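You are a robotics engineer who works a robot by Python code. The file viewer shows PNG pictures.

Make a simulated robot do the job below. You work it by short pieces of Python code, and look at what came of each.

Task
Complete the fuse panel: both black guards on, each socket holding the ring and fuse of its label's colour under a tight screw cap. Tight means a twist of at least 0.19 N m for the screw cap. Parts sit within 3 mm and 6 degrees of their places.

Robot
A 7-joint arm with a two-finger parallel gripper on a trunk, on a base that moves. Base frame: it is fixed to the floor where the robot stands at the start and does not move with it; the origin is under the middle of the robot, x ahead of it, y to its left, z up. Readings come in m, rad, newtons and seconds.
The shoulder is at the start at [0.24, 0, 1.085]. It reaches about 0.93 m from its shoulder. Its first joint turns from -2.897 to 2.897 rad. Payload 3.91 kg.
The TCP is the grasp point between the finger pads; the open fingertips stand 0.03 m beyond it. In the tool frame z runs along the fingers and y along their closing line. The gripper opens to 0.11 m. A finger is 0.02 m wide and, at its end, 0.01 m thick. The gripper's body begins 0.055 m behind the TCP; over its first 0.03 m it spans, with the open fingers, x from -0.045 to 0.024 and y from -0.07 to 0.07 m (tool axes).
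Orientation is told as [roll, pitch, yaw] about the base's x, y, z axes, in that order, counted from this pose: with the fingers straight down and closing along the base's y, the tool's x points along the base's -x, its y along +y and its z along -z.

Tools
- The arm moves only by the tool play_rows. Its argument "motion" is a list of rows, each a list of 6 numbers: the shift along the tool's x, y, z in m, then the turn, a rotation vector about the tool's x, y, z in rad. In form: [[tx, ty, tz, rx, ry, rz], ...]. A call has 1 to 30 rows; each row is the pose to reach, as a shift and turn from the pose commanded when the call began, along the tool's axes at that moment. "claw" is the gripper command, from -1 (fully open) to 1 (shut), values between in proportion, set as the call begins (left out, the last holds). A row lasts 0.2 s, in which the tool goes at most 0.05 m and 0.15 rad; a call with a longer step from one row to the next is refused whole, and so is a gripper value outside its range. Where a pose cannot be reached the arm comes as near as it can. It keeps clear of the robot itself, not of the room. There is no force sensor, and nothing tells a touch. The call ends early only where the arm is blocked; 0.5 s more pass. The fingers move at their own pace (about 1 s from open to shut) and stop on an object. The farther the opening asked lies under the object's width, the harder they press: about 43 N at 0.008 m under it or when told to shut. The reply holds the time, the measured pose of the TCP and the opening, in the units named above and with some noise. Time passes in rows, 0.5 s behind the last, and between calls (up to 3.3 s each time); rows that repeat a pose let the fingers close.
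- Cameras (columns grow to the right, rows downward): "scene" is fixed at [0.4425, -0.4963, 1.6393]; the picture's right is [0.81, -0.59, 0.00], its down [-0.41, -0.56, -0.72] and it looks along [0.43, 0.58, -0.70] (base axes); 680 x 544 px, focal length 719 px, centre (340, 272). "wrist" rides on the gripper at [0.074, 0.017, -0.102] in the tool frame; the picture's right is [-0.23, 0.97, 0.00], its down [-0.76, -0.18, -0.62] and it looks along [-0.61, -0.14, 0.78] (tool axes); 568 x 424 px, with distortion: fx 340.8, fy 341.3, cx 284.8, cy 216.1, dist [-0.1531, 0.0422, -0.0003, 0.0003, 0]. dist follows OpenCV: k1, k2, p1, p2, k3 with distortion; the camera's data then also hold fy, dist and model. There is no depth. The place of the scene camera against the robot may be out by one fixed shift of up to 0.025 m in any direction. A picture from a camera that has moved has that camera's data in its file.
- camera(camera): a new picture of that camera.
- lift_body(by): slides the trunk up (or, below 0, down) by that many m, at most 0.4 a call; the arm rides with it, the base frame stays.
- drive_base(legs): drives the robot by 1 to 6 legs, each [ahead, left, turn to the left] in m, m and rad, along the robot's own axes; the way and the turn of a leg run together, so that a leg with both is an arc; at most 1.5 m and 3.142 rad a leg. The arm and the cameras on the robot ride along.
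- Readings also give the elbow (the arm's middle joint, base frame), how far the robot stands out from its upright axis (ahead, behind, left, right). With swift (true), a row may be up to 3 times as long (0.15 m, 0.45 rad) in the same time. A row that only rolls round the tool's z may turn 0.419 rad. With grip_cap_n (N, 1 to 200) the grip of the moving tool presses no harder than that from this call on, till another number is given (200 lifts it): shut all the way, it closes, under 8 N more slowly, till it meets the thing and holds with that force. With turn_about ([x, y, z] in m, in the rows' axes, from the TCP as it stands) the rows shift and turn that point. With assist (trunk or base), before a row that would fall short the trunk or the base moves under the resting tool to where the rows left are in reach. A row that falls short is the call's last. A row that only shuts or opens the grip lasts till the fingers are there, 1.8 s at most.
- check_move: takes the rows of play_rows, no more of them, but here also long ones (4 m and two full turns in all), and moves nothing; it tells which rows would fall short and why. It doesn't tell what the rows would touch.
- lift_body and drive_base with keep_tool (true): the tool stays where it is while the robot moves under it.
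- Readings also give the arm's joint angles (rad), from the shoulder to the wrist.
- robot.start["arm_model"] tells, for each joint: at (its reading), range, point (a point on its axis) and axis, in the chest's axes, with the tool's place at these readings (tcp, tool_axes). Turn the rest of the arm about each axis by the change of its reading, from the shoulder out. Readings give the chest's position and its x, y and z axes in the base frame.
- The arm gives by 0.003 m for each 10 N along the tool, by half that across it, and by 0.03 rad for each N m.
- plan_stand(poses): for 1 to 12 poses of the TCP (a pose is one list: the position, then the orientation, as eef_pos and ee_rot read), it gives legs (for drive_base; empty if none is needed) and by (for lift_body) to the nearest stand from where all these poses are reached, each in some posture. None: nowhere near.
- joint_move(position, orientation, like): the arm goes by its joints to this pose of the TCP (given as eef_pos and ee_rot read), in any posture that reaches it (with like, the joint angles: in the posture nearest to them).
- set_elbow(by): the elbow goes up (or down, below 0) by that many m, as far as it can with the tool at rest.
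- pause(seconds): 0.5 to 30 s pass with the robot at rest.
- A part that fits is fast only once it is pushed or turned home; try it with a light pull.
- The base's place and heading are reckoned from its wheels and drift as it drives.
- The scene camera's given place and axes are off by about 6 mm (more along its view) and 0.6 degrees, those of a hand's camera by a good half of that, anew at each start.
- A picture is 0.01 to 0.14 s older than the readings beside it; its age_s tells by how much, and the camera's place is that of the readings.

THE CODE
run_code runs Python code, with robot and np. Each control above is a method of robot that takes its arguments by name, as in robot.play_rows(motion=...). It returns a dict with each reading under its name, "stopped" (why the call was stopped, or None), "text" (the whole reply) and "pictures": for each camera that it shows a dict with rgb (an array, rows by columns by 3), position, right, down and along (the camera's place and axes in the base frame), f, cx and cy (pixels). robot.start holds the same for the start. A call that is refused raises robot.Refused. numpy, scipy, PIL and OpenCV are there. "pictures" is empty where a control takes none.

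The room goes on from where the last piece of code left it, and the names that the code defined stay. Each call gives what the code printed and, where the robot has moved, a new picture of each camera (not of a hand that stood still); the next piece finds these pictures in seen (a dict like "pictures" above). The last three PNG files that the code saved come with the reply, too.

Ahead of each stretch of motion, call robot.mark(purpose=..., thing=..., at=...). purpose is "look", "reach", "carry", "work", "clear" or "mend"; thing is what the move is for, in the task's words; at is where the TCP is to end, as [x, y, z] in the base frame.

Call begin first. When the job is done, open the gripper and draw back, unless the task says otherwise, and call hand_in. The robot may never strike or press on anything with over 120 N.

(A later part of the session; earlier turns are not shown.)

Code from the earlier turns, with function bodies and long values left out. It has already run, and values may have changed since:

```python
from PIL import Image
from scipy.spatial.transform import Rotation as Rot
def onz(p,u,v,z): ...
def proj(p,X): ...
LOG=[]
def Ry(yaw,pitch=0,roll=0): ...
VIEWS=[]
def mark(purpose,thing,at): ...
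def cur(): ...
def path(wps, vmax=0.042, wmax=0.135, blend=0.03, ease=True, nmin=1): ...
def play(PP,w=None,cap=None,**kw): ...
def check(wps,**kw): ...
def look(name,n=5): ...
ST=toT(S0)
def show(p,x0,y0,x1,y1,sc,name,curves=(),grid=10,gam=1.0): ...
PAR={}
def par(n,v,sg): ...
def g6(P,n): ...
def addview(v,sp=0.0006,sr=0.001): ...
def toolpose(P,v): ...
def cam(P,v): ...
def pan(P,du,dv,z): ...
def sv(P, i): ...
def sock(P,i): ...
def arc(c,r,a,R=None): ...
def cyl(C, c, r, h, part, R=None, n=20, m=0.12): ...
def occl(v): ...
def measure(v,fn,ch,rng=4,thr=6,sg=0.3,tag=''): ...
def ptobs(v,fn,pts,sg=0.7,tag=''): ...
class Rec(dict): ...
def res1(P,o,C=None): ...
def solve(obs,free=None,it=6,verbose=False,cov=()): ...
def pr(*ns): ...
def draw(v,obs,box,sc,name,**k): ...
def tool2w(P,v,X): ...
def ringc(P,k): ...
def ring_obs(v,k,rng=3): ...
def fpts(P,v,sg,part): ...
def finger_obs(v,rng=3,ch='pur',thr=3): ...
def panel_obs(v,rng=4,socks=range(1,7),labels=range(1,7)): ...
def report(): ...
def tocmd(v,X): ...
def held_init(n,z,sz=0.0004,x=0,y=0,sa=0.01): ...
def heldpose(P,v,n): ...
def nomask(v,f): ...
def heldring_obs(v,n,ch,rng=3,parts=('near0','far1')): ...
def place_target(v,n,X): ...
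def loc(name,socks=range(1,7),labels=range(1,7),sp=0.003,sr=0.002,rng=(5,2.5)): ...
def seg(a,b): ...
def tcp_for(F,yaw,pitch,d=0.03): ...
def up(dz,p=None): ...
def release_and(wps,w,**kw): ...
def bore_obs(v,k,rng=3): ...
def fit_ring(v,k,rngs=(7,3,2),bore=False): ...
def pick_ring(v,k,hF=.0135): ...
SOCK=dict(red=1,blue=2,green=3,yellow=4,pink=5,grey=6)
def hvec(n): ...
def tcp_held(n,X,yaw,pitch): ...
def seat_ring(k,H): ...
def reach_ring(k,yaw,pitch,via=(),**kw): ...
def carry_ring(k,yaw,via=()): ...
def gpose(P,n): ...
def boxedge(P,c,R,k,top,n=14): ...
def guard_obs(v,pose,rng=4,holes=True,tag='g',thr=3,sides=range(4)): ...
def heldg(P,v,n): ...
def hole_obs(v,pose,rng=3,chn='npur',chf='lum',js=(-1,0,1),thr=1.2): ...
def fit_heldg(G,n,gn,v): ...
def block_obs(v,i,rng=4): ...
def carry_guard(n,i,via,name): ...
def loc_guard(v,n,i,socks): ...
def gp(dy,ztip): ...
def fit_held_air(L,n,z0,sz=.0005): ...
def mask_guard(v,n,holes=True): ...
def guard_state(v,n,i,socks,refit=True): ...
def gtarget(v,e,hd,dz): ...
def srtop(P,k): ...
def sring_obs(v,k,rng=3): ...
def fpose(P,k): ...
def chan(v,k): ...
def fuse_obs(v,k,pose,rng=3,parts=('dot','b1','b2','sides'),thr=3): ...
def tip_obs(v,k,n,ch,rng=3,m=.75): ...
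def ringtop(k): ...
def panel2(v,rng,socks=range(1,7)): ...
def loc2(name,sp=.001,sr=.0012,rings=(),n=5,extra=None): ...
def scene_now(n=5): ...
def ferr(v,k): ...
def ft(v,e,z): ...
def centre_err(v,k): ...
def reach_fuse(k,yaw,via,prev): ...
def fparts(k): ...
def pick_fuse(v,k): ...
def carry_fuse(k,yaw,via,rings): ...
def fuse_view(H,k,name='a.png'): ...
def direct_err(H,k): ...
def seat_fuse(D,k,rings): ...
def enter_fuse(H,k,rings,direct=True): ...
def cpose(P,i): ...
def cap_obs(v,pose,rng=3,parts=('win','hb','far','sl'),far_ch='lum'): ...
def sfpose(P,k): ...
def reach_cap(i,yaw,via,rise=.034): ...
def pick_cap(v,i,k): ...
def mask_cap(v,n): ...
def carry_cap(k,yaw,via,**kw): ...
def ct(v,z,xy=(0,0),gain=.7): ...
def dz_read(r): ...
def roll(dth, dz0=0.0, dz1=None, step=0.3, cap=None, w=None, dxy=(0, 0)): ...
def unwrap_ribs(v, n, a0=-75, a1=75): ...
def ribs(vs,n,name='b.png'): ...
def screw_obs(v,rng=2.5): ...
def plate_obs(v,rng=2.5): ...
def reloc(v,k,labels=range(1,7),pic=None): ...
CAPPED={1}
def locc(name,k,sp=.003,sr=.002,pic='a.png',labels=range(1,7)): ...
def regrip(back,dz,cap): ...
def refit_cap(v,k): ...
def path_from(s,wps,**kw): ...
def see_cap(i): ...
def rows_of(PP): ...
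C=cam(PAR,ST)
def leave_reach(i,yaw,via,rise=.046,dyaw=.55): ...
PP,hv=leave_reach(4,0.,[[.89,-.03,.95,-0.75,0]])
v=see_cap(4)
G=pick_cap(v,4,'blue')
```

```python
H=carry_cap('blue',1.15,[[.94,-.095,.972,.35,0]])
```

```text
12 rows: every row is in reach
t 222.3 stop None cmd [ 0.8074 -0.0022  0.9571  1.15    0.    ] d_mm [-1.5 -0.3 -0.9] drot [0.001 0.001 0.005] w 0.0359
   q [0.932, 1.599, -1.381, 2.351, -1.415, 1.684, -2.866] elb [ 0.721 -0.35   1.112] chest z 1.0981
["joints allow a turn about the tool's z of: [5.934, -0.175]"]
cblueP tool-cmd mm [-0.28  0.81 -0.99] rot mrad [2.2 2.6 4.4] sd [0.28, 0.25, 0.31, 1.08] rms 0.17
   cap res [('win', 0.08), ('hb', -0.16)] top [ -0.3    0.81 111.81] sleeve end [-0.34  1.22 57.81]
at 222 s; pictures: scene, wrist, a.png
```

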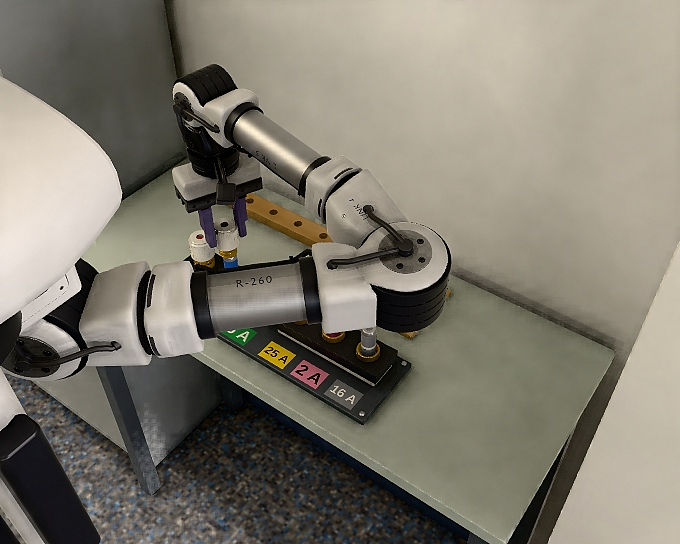

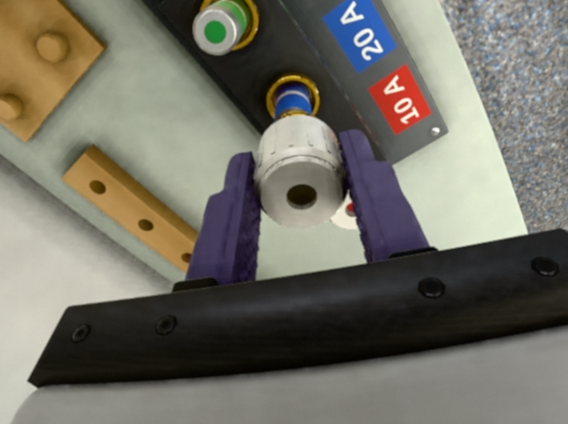

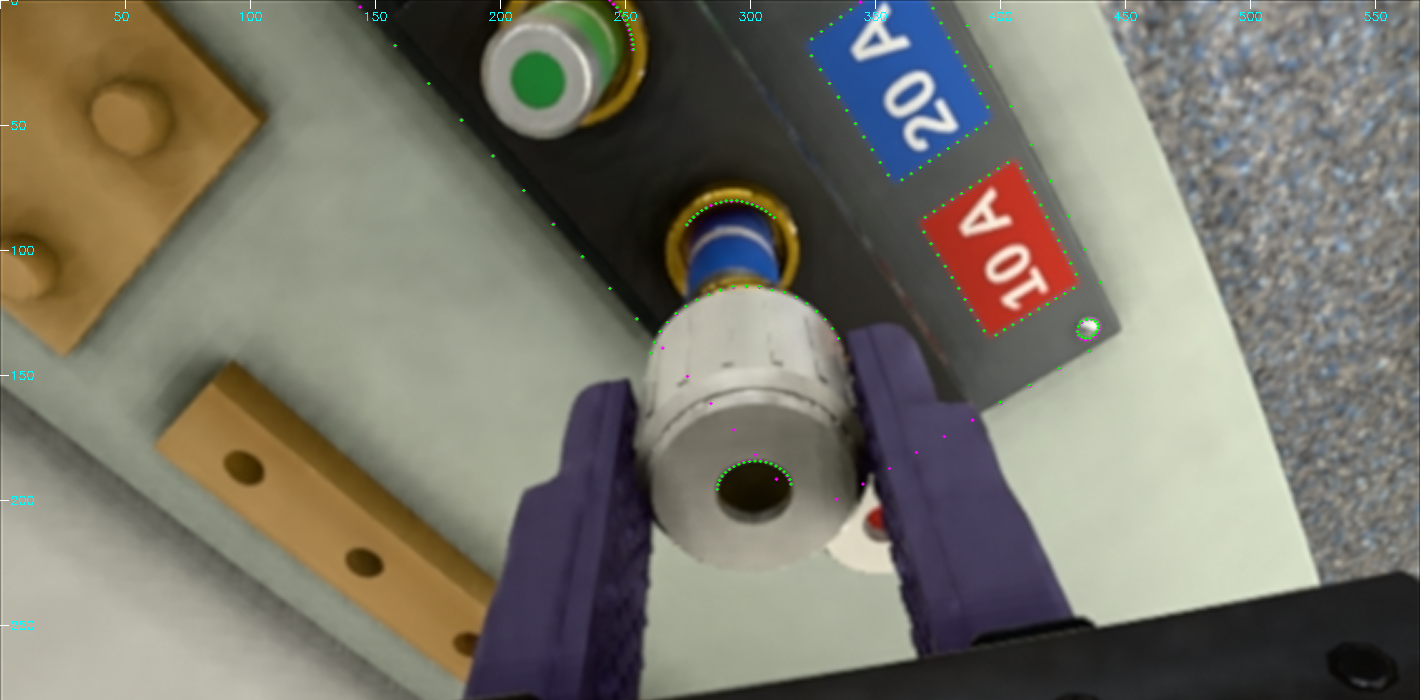

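```python
for k in SOCK: 
    try: print(k,((sfpose(PAR,k)[0]-sock(PAR,SOCK[k]))*1e3).round(2))
    except Exception as e: print(k,e)
def enter_cap(H,k,gain=.85):
    xy=(sfpose(PAR,k)[0]-sock(PAR,SOCK[k]))[:2]*.5
    play([ct(H,z,xy,gain) for z in(.0565,.052,.047)])
    D=locc('c'+k+'D',k); assert D['bot'][2]<.049; return D
D=enter_cap(H,'blue')
```

```text
red [ 0.37 -0.22  4.53]
blue [0.  0.  4.6]
green [-0.62 -0.56  4.79]
yellow [ 0.46 -0.12  4.87]
pink [0.  0.  4.6]
grey [-0.44  0.82  6.14]
t 223.2 stop None cmd [ 0.8077 -0.0032  0.9463  1.15    0.    ] d_mm [-1.1  0.4 -0.9] drot [0.001 0.001 0.003] w 0.0359
   q [0.942, 1.585, -1.408, 2.356, -1.443, 1.674, -2.869] elb [ 0.721 -0.352  1.108] chest z 1.0981
cblueD tool-cmd mm [-0.24 -0.44 -0.39] rot mrad [1.8 1.8 1.6] sd [0.26, 0.23, 0.3, 1.03] rms 0.16
   cap res [('win', 0.08), ('hb', -0.09)] top [  0.04  -1.47 101.6 ] sleeve end [ 0.04 -1.08 47.6 ]
at 223 s; pictures: scene, wrist, a.png
```

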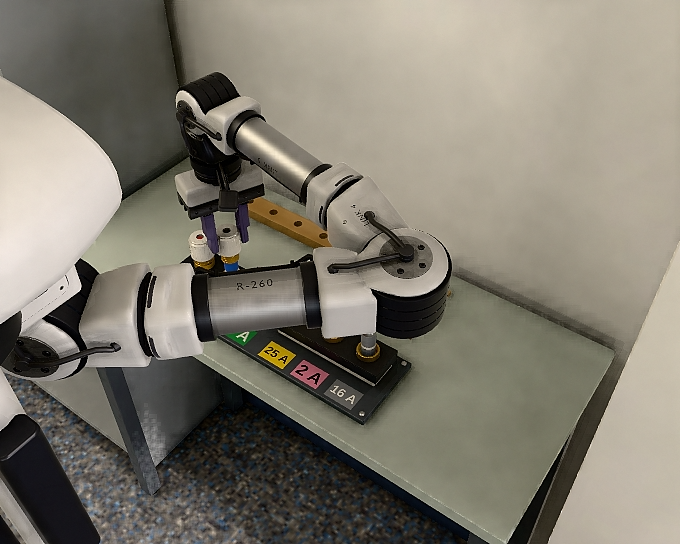

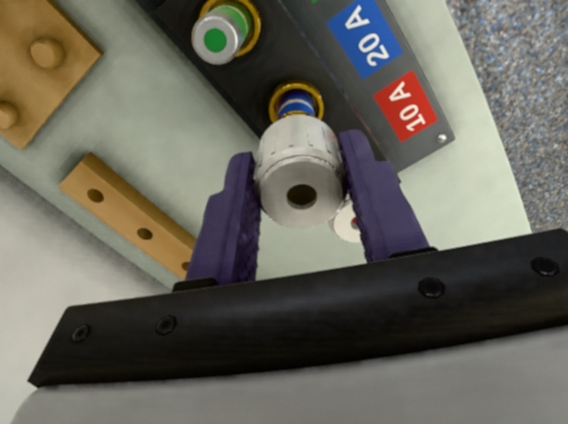

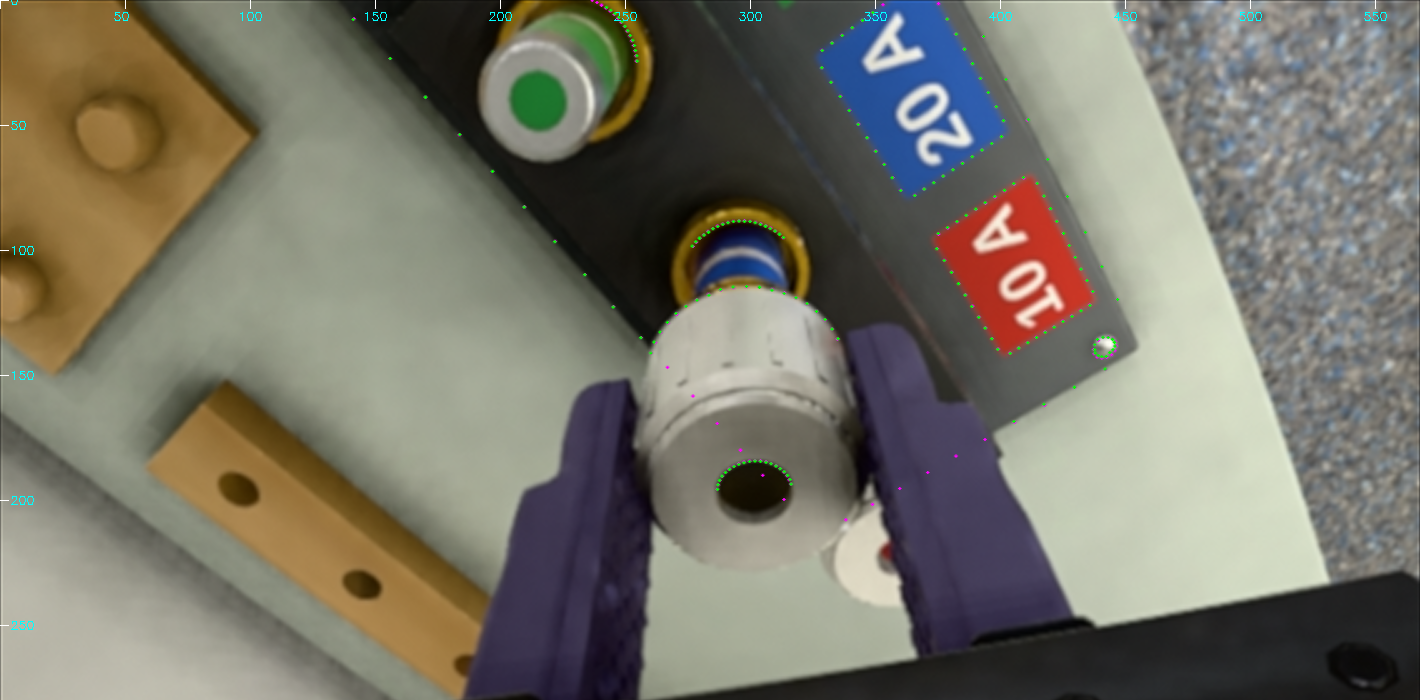

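```python
play([ct(D,z,gain=.6) for z in(.036,.022,.0140)]); E=locc('cblueE','blue')
```

```text
t 224.2 stop None cmd [ 0.8076 -0.0026  0.9127  1.15    0.    ] d_mm [-0.2  0.2 -0.6] drot [0.001 0.001 0.003] w 0.0359
   q [0.946, 1.548, -1.503, 2.368, -1.536, 1.634, -2.869] elb [ 0.718 -0.355  1.092] chest z 1.0981
cblueE tool-cmd mm [-0.55 -0.4  -1.08] rot mrad [2.6 1.3 2.2] sd [0.19, 0.17, 0.24, 0.93] rms 0.16
   cap res [('win', -0.03), ('hb', -0.06)] top [-0.29 -0.78 67.31] sleeve end [-0.26 -0.34 13.31]
at 224 s; pictures: scene, wrist, a.png
```

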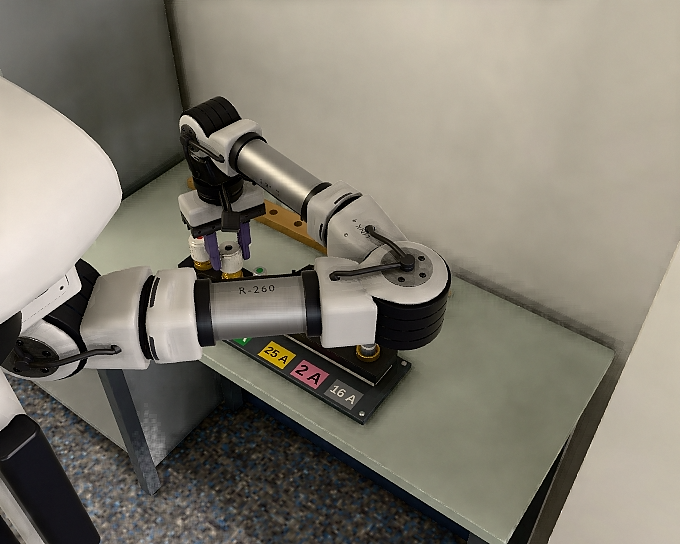

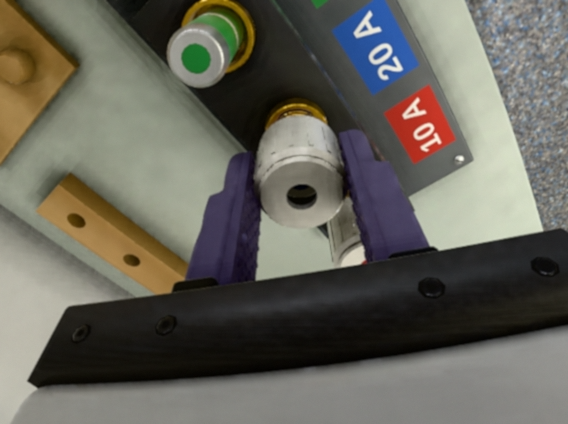

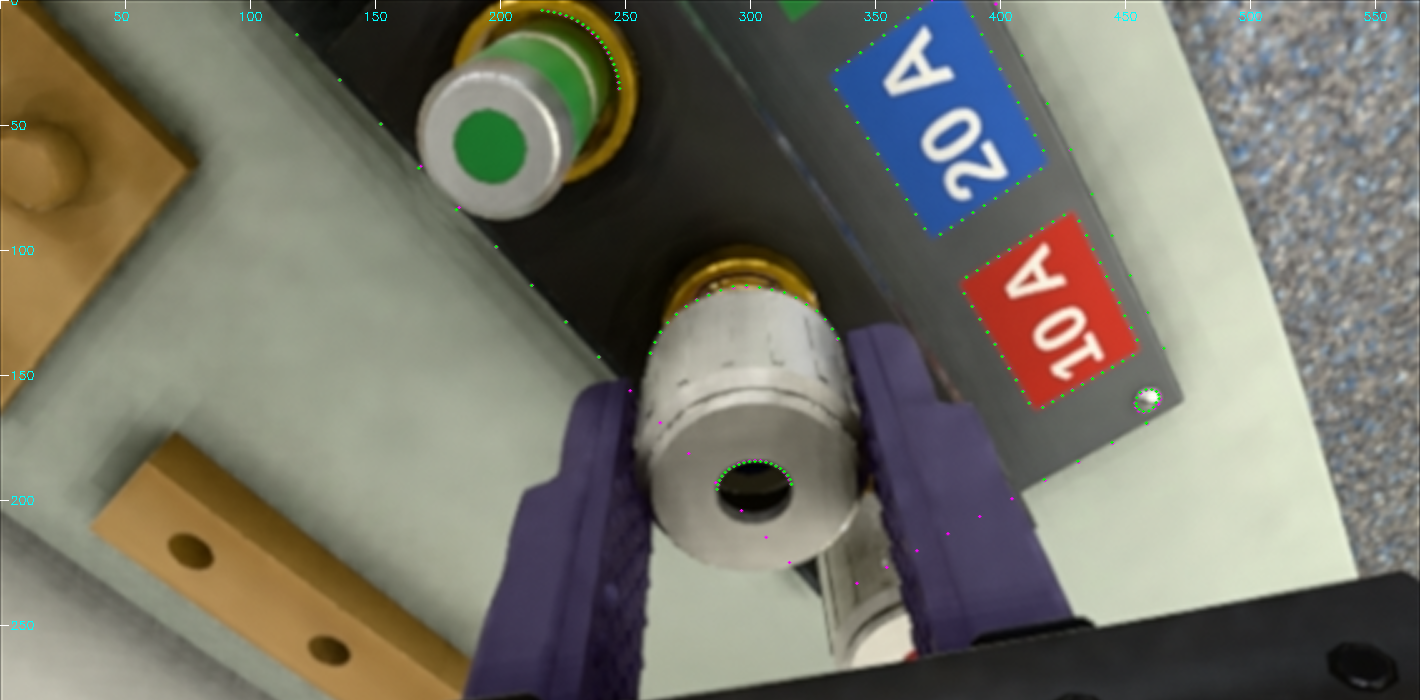

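```python
for v_ in VIEWS:
    if 'top' in v_ and v_['name'].startswith(('cred','c1')): print(v_['name'],v_['cmd'].round(4),(v_['top']*1e3).round(2),(v_['drot']*1e3).round(1),round(v_['w'],4))
for r_ in LOG[-26:]: print(r_['clock'],r_['cmd'].round(4),r_['grip_width'])
```

```text
credP [0.8073 0.0584 0.9571 1.25   0.    ] [  0.46   0.06 112.75] [-1.9 -3.4 -1.3] 0.0359
credD0 [0.8069 0.0583 0.9454 1.25   0.    ] [  0.15  -0.29 100.33] [-0.2 -3.1 -3.1] 0.0359
credD1 [0.8066 0.0584 0.9125 1.25   0.    ] [-1.07  0.06 68.02] [-0.1 -3.9 -2.1] 0.0359
credD2 [0.8072 0.0584 0.9035 1.25   0.    ] [-0.1  -0.05 66.15] [-0.7 -2.9 -2.1] 0.0359
credT1 [ 0.8072  0.0584  0.9063 -0.35    0.    ] [-0.19  0.13 65.35] [-3.7 -0.4  7.7] 0.0362
credT2 [ 0.8072  0.0584  0.9057 -2.45    0.    ] [ 0.15  0.03 64.34] [2.2 2.1 6.1] 0.0362
credT3 [ 0.8072  0.0584  0.9047 -4.5     0.    ] [-0.15 -0.08 62.56] [ 0.8 -3.6  6.1] 0.0362
credT4 [0.8072 0.0584 0.9067 1.25   0.    ] [-0.03 -0.29 61.49] [ 1.4  0.4 -0.4] 0.0363
credT5 [ 0.8072  0.0584  0.9058 -0.35    0.    ] [-0.41  0.22 62.47] [-1.7 -0.9  4.6] 0.0363
credT6 [ 0.8072  0.0584  0.9049 -1.85    0.    ] [-0.09  0.32 61.72] [-0.1 -1.5  1. ] 0.0363
credT7 [ 0.8072  0.0584  0.9043 -3.15    0.    ] [ 0.31 -0.12 60.97] [ 1.5 -1.6 -1.2] 0.0363
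credT8 [ 0.8072  0.0584  0.9037 -4.5     0.    ] [ 0.07 -0.27 59.93] [-0.9  0.5  2. ] 0.0363
credT9 [0.8072 0.0584 0.9032 1.25   0.    ] [-0.15 -0.42 59.91] [ 2.1 -2.8  5.3] 0.0362
credT10 [ 0.8072  0.0584  0.9025 -0.05    0.    ] [-0.6   0.11 59.37] [-3.2 -4.7  2.4] 0.0361
credU0 [ 0.8072  0.0584  0.902  -1.15    0.    ] [-0.24  0.38 58.63] [-4.1 -0.1  4.3] 0.0361
credU1 [ 0.8072  0.0584  0.9014 -2.25    0.    ] [-0.28 -0.32 58.46] [-0.5 -0.7  7.7] 0.0357
credU2 [ 0.8072  0.0584  0.9008 -3.35    0.    ] [-1.24  0.35 57.8 ] [-0.7 -2.1 11.2] 0.036
c1T9 [ 0.8072  0.0584  0.9008 -3.8     0.    ] [-0.48  0.43 57.75] [-2.3 -2.8 22.1] 0.0349
174.8 [0.8072 0.0584 0.9035 1.25   0.    ] 0.0359
176.8 [ 0.8072  0.0584  0.9063 -0.35    0.    ] 0.0362
179.1 [ 0.8072  0.0584  0.9057 -2.45    0.    ] 0.0362
181.2 [ 0.8072  0.0584  0.9047 -4.5     0.    ] 0.0362
181.9 [ 0.8072  0.0584  0.9067 -4.5     0.    ] 0.0443
185.8 [0.8072 0.0584 0.9067 1.25   0.    ] 0.0443
187.1 [0.8072 0.0584 0.9067 1.25   0.    ] 0.0363
189.5 [ 0.8072  0.0584  0.9058 -0.35    0.    ] 0.0363
191.4 [ 0.8072  0.0584  0.9049 -1.85    0.    ] 0.0363
193.2 [ 0.8072  0.0584  0.9043 -3.15    0.    ] 0.0363
195.4 [ 0.8072  0.0584  0.9037 -4.5     0.    ] 0.0363
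196.8 [ 0.8072  0.0584  0.9032 -4.5     0.    ] 0.0444
200.8 [0.8072 0.0584 0.9032 1.25   0.    ] 0.0444
202.1 [0.8072 0.0584 0.9032 1.25   0.    ] 0.0362
203.9 [ 0.8072  0.0584  0.9025 -0.05    0.    ] 0.0361
205.5 [ 0.8072  0.0584  0.902  -1.15    0.    ] 0.0361
207.0 [ 0.8072  0.0584  0.9014 -2.25    0.    ] 0.0357
208.6 [ 0.8072  0.0584  0.9008 -3.35    0.    ] 0.036
210.2 [ 0.8072  0.0584  0.9008 -3.8     0.    ] 0.0349
211.0 [ 0.8072  0.0584  0.9008 -3.8     0.    ] 0.0453
217.0 [ 0.9928 -0.1294  0.904   0.      0.    ] 0.0453
218.0 [ 0.9934 -0.1293  0.868   0.      0.    ] 0.0453
219.5 [ 0.9934 -0.1293  0.868   0.      0.    ] 0.0359
222.3 [ 0.8074 -0.0022  0.9571  1.15    0.    ] 0.0359
223.2 [ 0.8077 -0.0032  0.9463  1.15    0.    ] 0.0359
224.2 [ 0.8076 -0.0026  0.9127  1.15    0.    ] 0.0359
at 224 s; pictures: none, as the robot has not moved
```

```python
def stroke1(E,k,turn=5.75):
    z0=np.mean([E['cmd'][2]-E['bot'][2]]+E.get('zs',[]))   # cmd z at which the sleeve end would be at the socket floor
    t=ct(E,.0088,gain=.6); t[2]=z0+.0088
    play([t]); mark('work','screw cap',up(-.003)); CAPPED.add(SOCK[k])
    roll(turn,0,-.0029,cap=18)
    T=locc('c'+k+'T1',k); T['z0']=z0; return T
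E['zs']=[x['cmd'][2]-x['bot'][2] for x in(H,D)]; print(E['zs'],E['cmd'][2]-E['bot'][2])
T1=stroke1(E,'blue'); ribs([E,T1],'hcblue')
```

```text
[np.float64(0.8993327031131051), np.float64(0.898729384246002)] 0.899422281301152
t 224.6 stop None cmd [ 0.8078 -0.0024  0.908   1.15    0.    ] d_mm [0.3 0.  1.7] drot [ 0.003 -0.     0.003] w 0.0359
   q [0.944, 1.546, -1.508, 2.367, -1.541, 1.632, -2.871] elb [ 0.72  -0.352  1.092] chest z 1.0984
t 229.7 stop None cmd [ 0.8078 -0.0024  0.9051 -4.6     0.    ] d_mm [ 0.1 -0.   1.7] drot [-0.001 -0.     0.001] w 0.0362
   q [0.946, 1.618, -1.546, 2.367, -1.522, 1.557, 2.88] elb [ 0.72  -0.352  1.118] chest z 1.0987
cblueT1 tool-cmd mm [-0.1  -0.04  1.87] rot mrad [-0.1  0.7  1.1] sd [0.2, 0.21, 0.27, 1.07] rms 0.08
   cap res [('win', 0.24), ('hb', -0.11)] top [ 0.02 -0.22 62.59] sleeve end [-0.09  0.07  8.59]
at 230 s; pictures: scene, wrist, a.png, b.png
```

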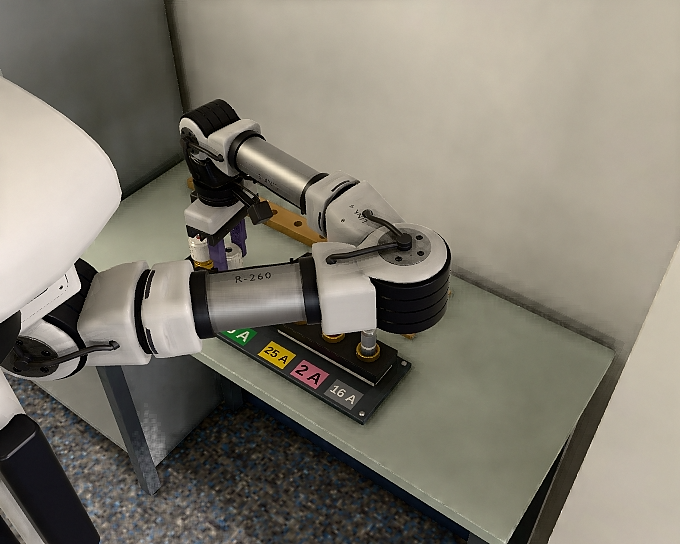

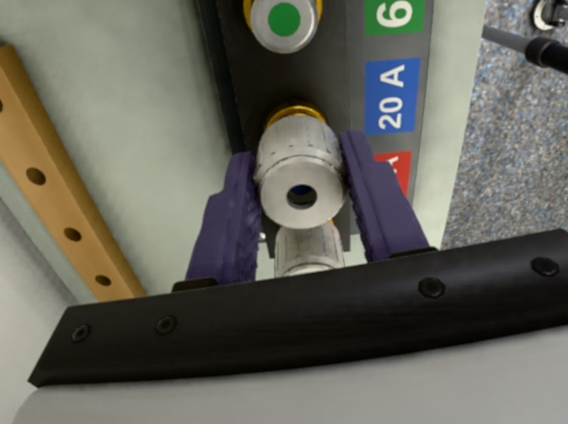

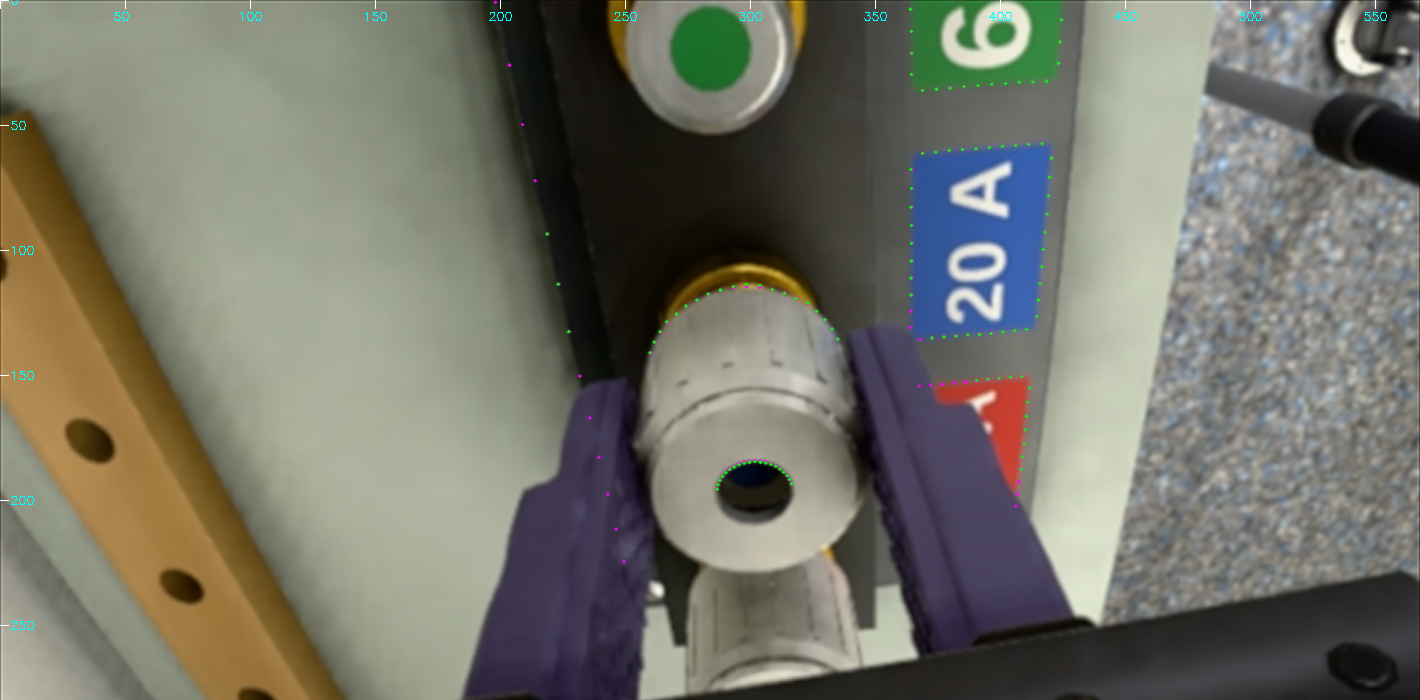

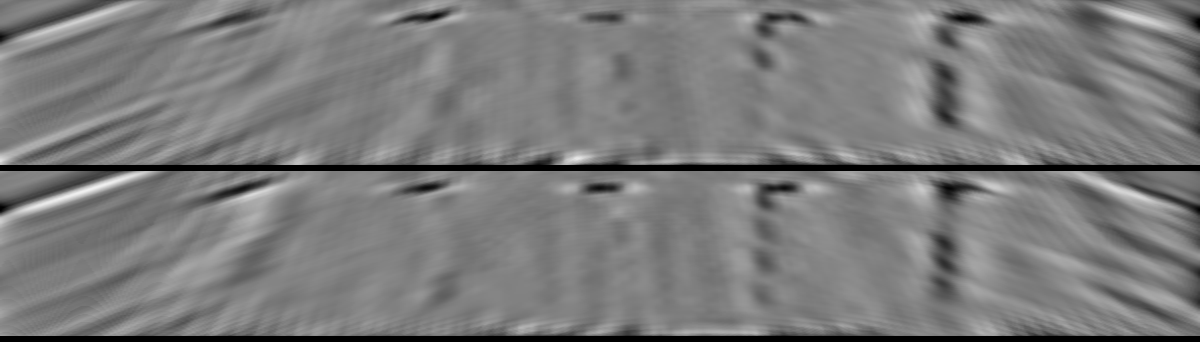

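```python
def stroke2(T1,k,turn=5.75):
    un=float(np.clip(T1['z0']+T1['bot'][2]-cur()[2]-.0005,0,.003)); print('unload',un)
    regrip(turn,un,18)
    roll(turn,0,-.003)
    T=locc('c'+k+'T2',k); refit_cap(T,k); return T
T2=stroke2(T1,'blue')
```

```text
unload 0.0021924514971427005
t 230.6 stop None cmd [ 0.8078 -0.0024  0.9073 -4.6     0.    ] d_mm [-0.1  0.  -0.4] drot [-0.001 -0.     0.001] w 0.0442
   q [0.946, 1.616, -1.546, 2.367, -1.522, 1.557, 2.88] elb [ 0.72  -0.352  1.118] chest z 1.0988
t 234.4 stop None cmd [ 0.8078 -0.0024  0.9073  1.15    0.    ] d_mm [-1.7 -0.1 -0.4] drot [ 0.003 -0.001  0.006] w 0.0442
   q [0.946, 1.541, -1.518, 2.368, -1.553, 1.627, -2.875] elb [ 0.718 -0.353  1.092] chest z 1.0987
t 235.3 stop None cmd [ 0.8078 -0.0024  0.9073  1.15    0.    ] d_mm [-1.8 -0.  -0.3] drot [ 0.001  0.003 -0.   ] w 0.0364
   q [0.946, 1.541, -1.518, 2.368, -1.553, 1.625, -2.869] elb [ 0.718 -0.353  1.092] chest z 1.0987
t 240.1 stop None cmd [ 0.8078 -0.0024  0.9043 -4.6     0.    ] d_mm [-0.8  1.  -1.1] drot [-0.001  0.001 -0.002] w 0.0364
   q [0.948, 1.62, -1.541, 2.367, -1.515, 1.557, 2.883] elb [ 0.719 -0.353  1.111] chest z 1.092
cblueT2 tool-cmd mm [ 0.01 -0.06 -1.03] rot mrad [ 0.4 -0.1 -2.3] sd [0.2, 0.2, 0.33, 1.06] rms 0.12
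   cap res [('win', 1.09), ('hb', 0.47)] top [ 0.13 -0.24 58.88] sleeve end [0.07 0.08 4.89]
   in hand [-0.48  0.08  2.93] top [ 0.14 -0.33 59.93]
at 240 s; pictures: scene, wrist, a.png
```

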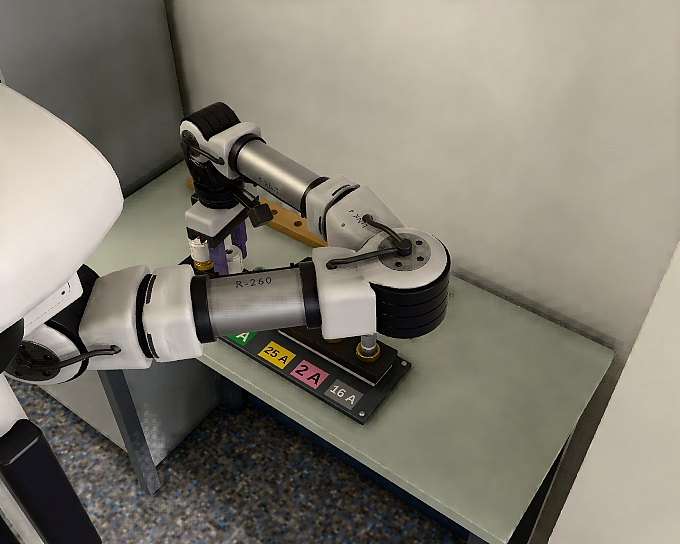

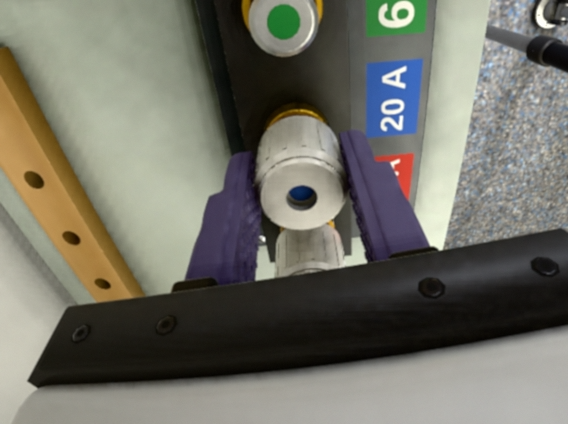

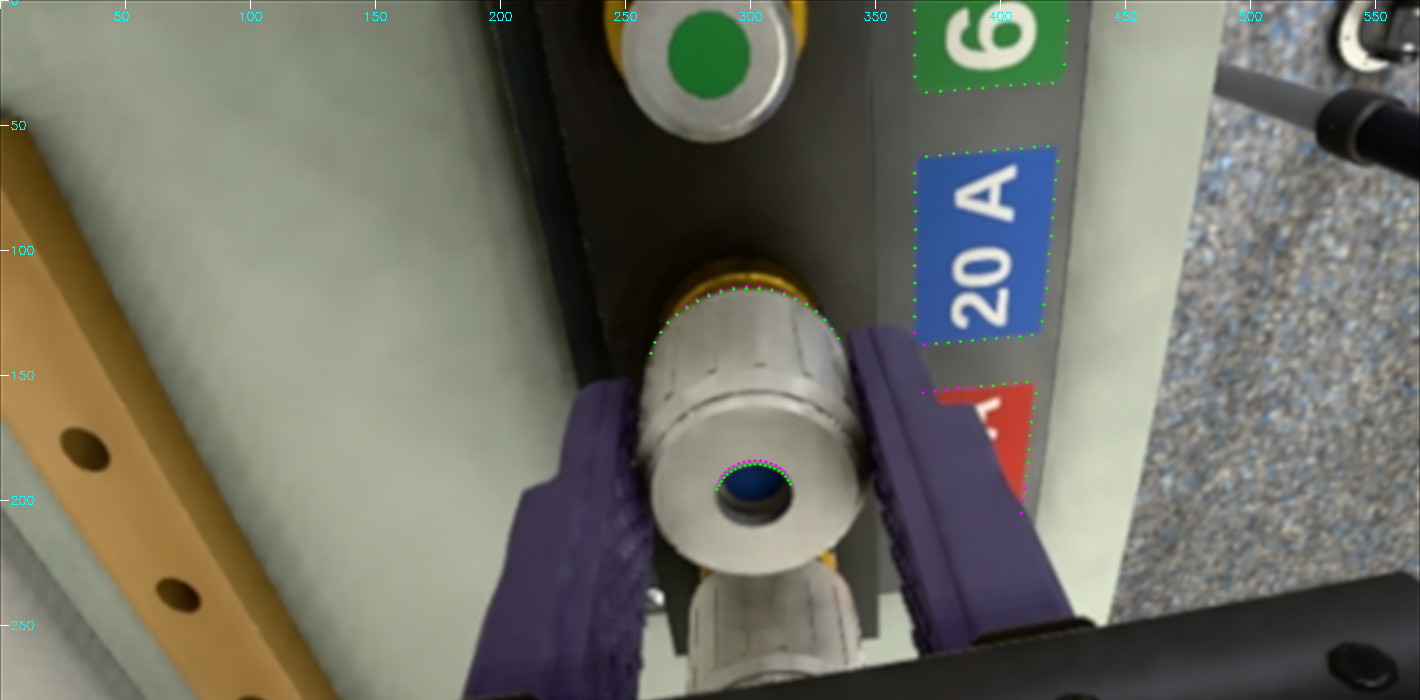

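```python
def stroke3(k,back=5.75,turn=3.3):
    regrip(back,0.,30)
    A=look('c'+k+'U0'); addview(A,sp=.003,sr=.002); mask_cap(A,'hc'+k); reloc(A,k); refit_cap(A,k)
    r=roll(turn,0,-.0015,step=.25)
    T=locc('c'+k+'U1',k); refit_cap(T,k); ribs([A,T],'hc'+k); return A,T
U0,U1=stroke3('blue')
```

```text
t 240.8 stop None cmd [ 0.8078 -0.0024  0.9043 -4.6     0.    ] d_mm [-0.8  1.  -1.1] drot [-0.001  0.001 -0.002] w 0.0442
   q [0.946, 1.62, -1.541, 2.367, -1.515, 1.557, 2.883] elb [ 0.719 -0.353  1.111] chest z 1.092
t 244.6 stop None cmd [ 0.8078 -0.0024  0.9043  1.15    0.    ] d_mm [0.4 0.4 0.2] drot [0.002 0.001 0.005] w 0.0442
   q [0.944, 1.536, -1.499, 2.367, -1.541, 1.646, -2.875] elb [ 0.718 -0.353  1.082] chest z 1.0909
t 245.9 stop None cmd [ 0.8078 -0.0024  0.9043  1.15    0.    ] d_mm [-0.   0.6  0.2] drot [-0.001  0.003  0.001] w 0.0362
   q [0.944, 1.536, -1.499, 2.367, -1.541, 1.646, -2.866] elb [ 0.718 -0.353  1.082] chest z 1.0909
cblueU0 tool-cmd mm [-0.65 -0.76 -0.23] rot mrad [ 1.1  3.8 -1.6] sd [0.18, 0.14, 0.21, 0.89] rms 0.14
   cap res [('win', 0.52), ('hb', 0.7)] top [-0.27 -1.03 60.73] sleeve end [-0.38 -0.68  6.73]
   in hand [-0.69  0.18  2.79] top [-0.27 -0.8  60.87]
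t 249.8 stop None cmd [ 0.8078 -0.0024  0.9028 -2.15    0.    ] d_mm [-0.3  0.4 -0.6] drot [0.001 0.002 0.004] w 0.0356
   q [0.946, 1.566, -1.527, 2.368, -1.541, 1.602, 0.428] elb [ 0.719 -0.353  1.094] chest z 1.0945
cblueU1 tool-cmd mm [-0.6  -0.02 -0.02] rot mrad [1.2 2.3 4.2] sd [0.22, 0.19, 0.19, 1.04] rms 0.15
   cap res [('win', -1.0), ('hb', -1.48)] top [-0.57 -1.44 59.58] sleeve end [-0.84 -1.65  5.58]
   in hand [-0.26 -0.08  6.26] top [-0.56 -0.93 56.11]
at 250 s; pictures: scene, wrist, a.png, b.png
```

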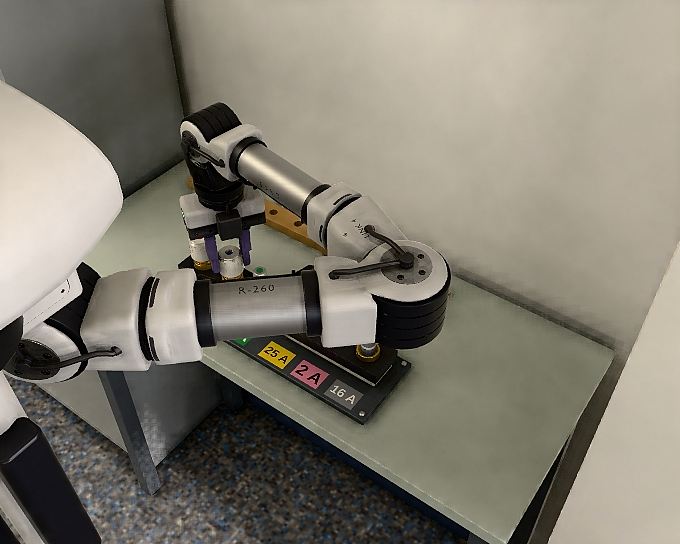

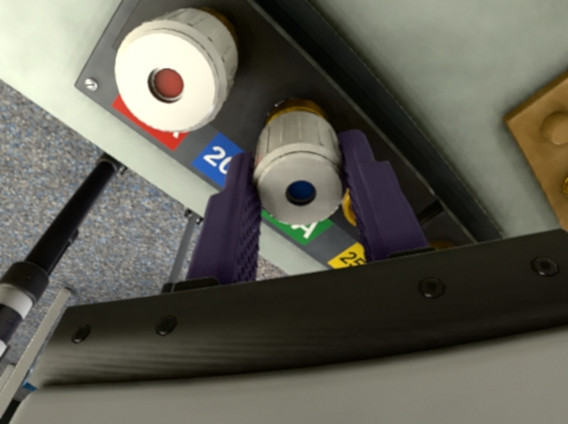

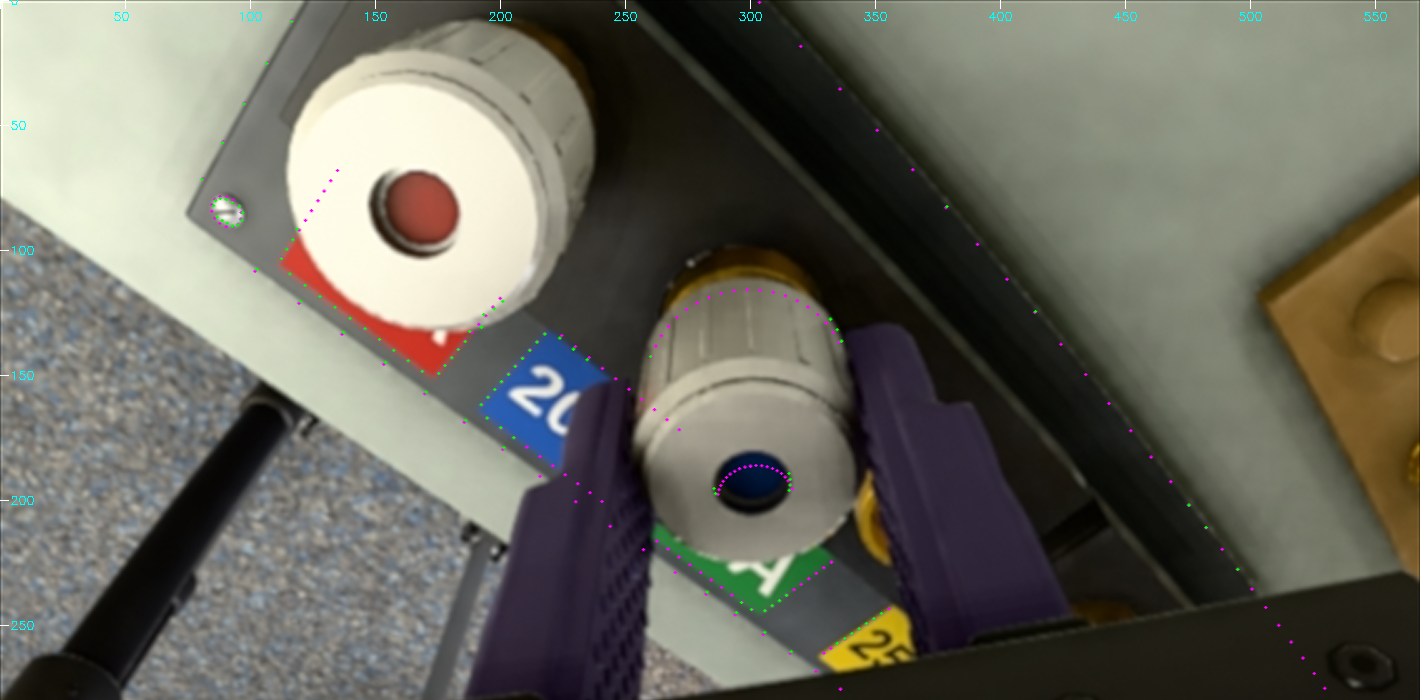

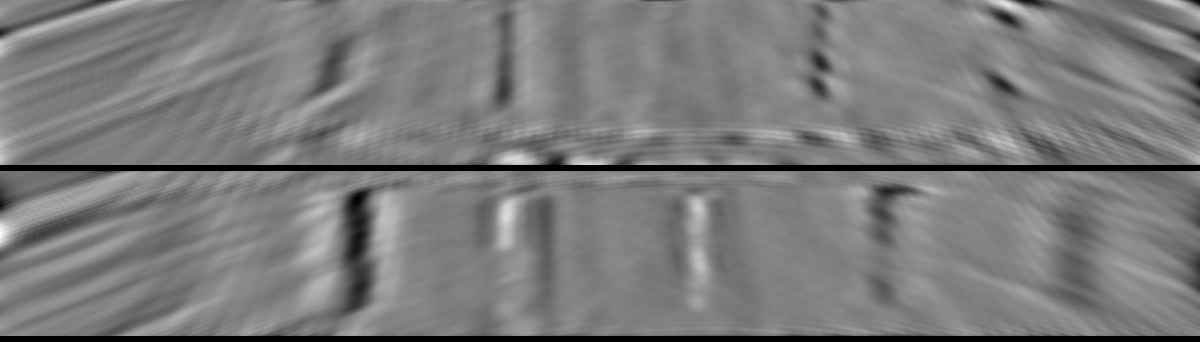

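```python
print([ (k,round(PAR[k]*1e3,2)) for k in PAR if k in('Ri','Ro','hc') or k.startswith(('cap','cR'))])
def ov(v,name=None,box=(220,70,380,250),sc=4,top=None,k='blue'):
    C=cam(PAR,v); aa=np.linspace(0,6.28,50); s=sock(PAR,SOCK[k]); cs=[(proj(C,arc(s+[0,0,PAR['hc']],PAR['Ro'],aa)),(0,255,0))]
    if top: cs+=[(proj(C,arc(s+[0,0,top],.005,aa)),(255,0,255)),(proj(C,arc(s+[0,0,top-.036],.0183,aa)),(255,0,255))]
    return show(v,*box,sc,name,cs,grid=20)
Image.fromarray(np.hstack([ov(T2,top=.0599),ov(U0,top=.0599),ov(U1,top=.0583)])).save('a.png')
```

```text
[('hc', np.float64(10.89)), ('Ro', np.float64(16.01)), ('Ri', 13.6)]
at 250 s; pictures: a.png
```

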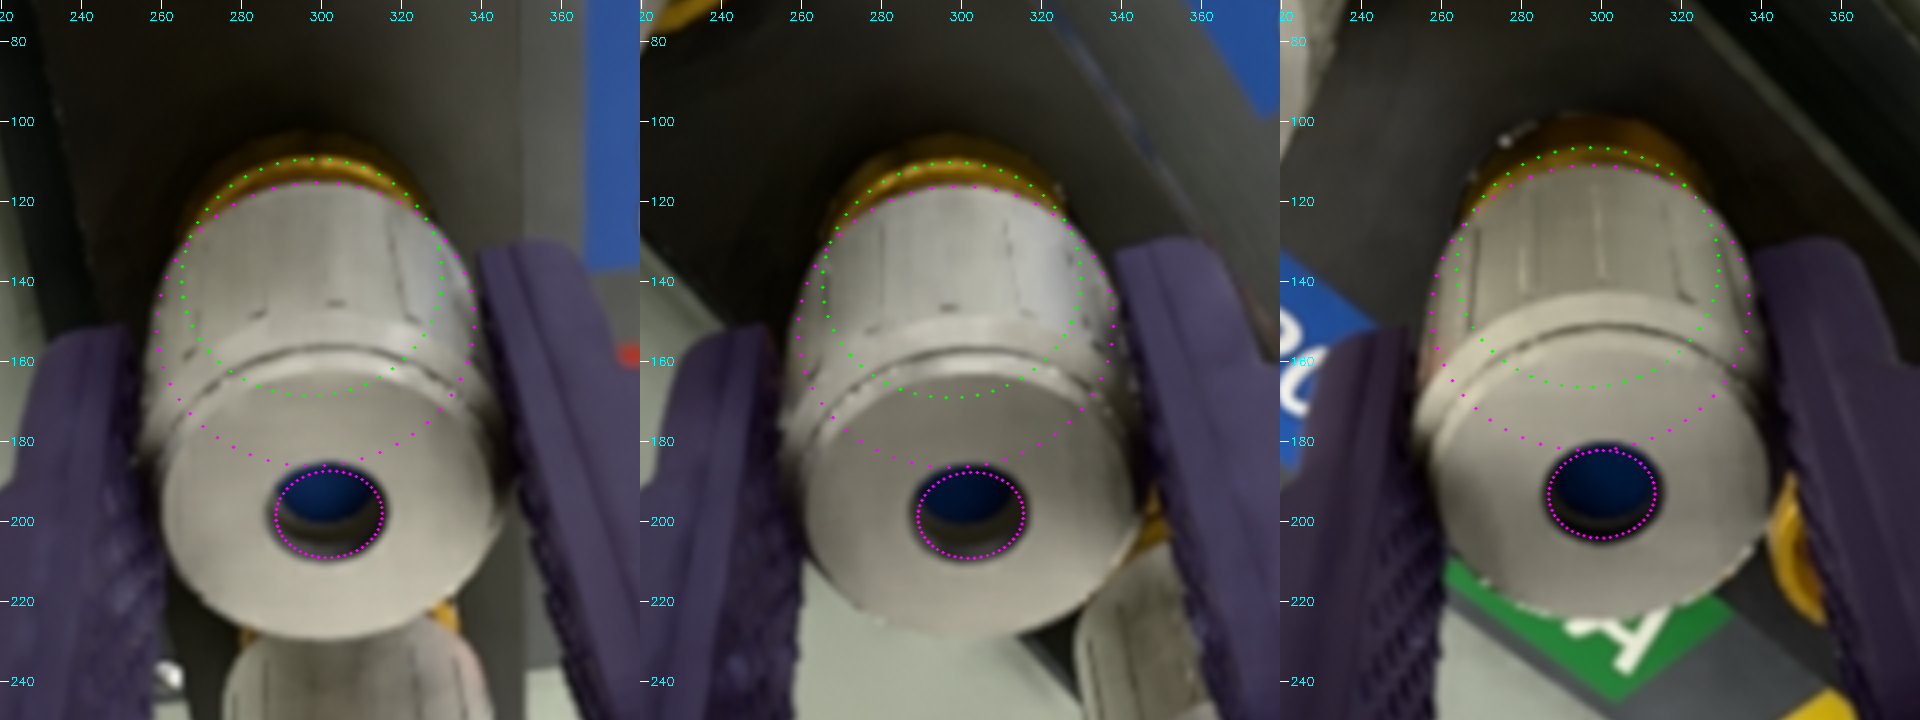

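```python
def onaxis(v,k):
    # cap on the socket's axis: fit its height (and a little xy)
    n='oc'+v['name']; par(n+'.u',0,.0003); par(n+'.v',0,.0003); par(n+'.z',.0585,.003)
    pose=lambda P:(sock(P,SOCK[k])+np.array([P[n+'.u'],P[n+'.v'],P[n+'.z']]),np.eye(3))
    for rng in(5,3,2):
        o=nomask(v,lambda:cap_obs(v,pose,rng,('win','hb'))); solve(o,free=lambda m:m.startswith(n+'.'))
    c=pose(PAR)[0]; t,R=toolpose(PAR,v); h=R.T@(c-t)
    for a,x in zip('xyz',h): PAR['hc'+k+'.'+a]=x
    print('   on axis: top',((c-sock(PAR,SOCK[k]))*1e3).round(2),'in hand',(h*1e3).round(2)); return h
onaxis(U0,'blue'); a=unwrap_ribs(U0,'hcblue'); onaxis(U1,'blue'); b=unwrap_ribs(U1,'hcblue')
r=roll(.16,0,step=.1)
U2=locc('cblueU2','blue'); onaxis(U2,'blue'); c=unwrap_ribs(U2,'hcblue')
Image.fromarray(np.vstack([a,b,c])).resize((1200,480)).save('b.png')
```

```text
on axis: top [ 0.07 -0.12 59.59] in hand [-1.45  0.14  4.07]
   on axis: top [ 0.17 -0.05 58.08] in hand [0.88 0.05 4.29]
t 250.7 stop None cmd [ 0.8078 -0.0024  0.9028 -2.31    0.    ] d_mm [-0.2  0.8 -0.6] drot [ 0.002 -0.003  0.024] w 0.0356
   q [0.946, 1.571, -1.529, 2.37, -1.543, 1.597, 0.571] elb [ 0.721 -0.353  1.093] chest z 1.0945
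cblueU2 tool-cmd mm [-0.58  0.31  0.07] rot mrad [ 3.  -1.2 26.4] sd [0.23, 0.19, 0.2, 1.07] rms 0.21
   cap res [('win', 0.75), ('hb', 0.47)] top [ 0.3   0.22 58.17] sleeve end [0.18 0.13 4.18]
   on axis: top [ 0.19 -0.06 58.39] in hand [0.6  0.15 4.08]
at 251 s; pictures: scene, wrist, a.png, b.png
```

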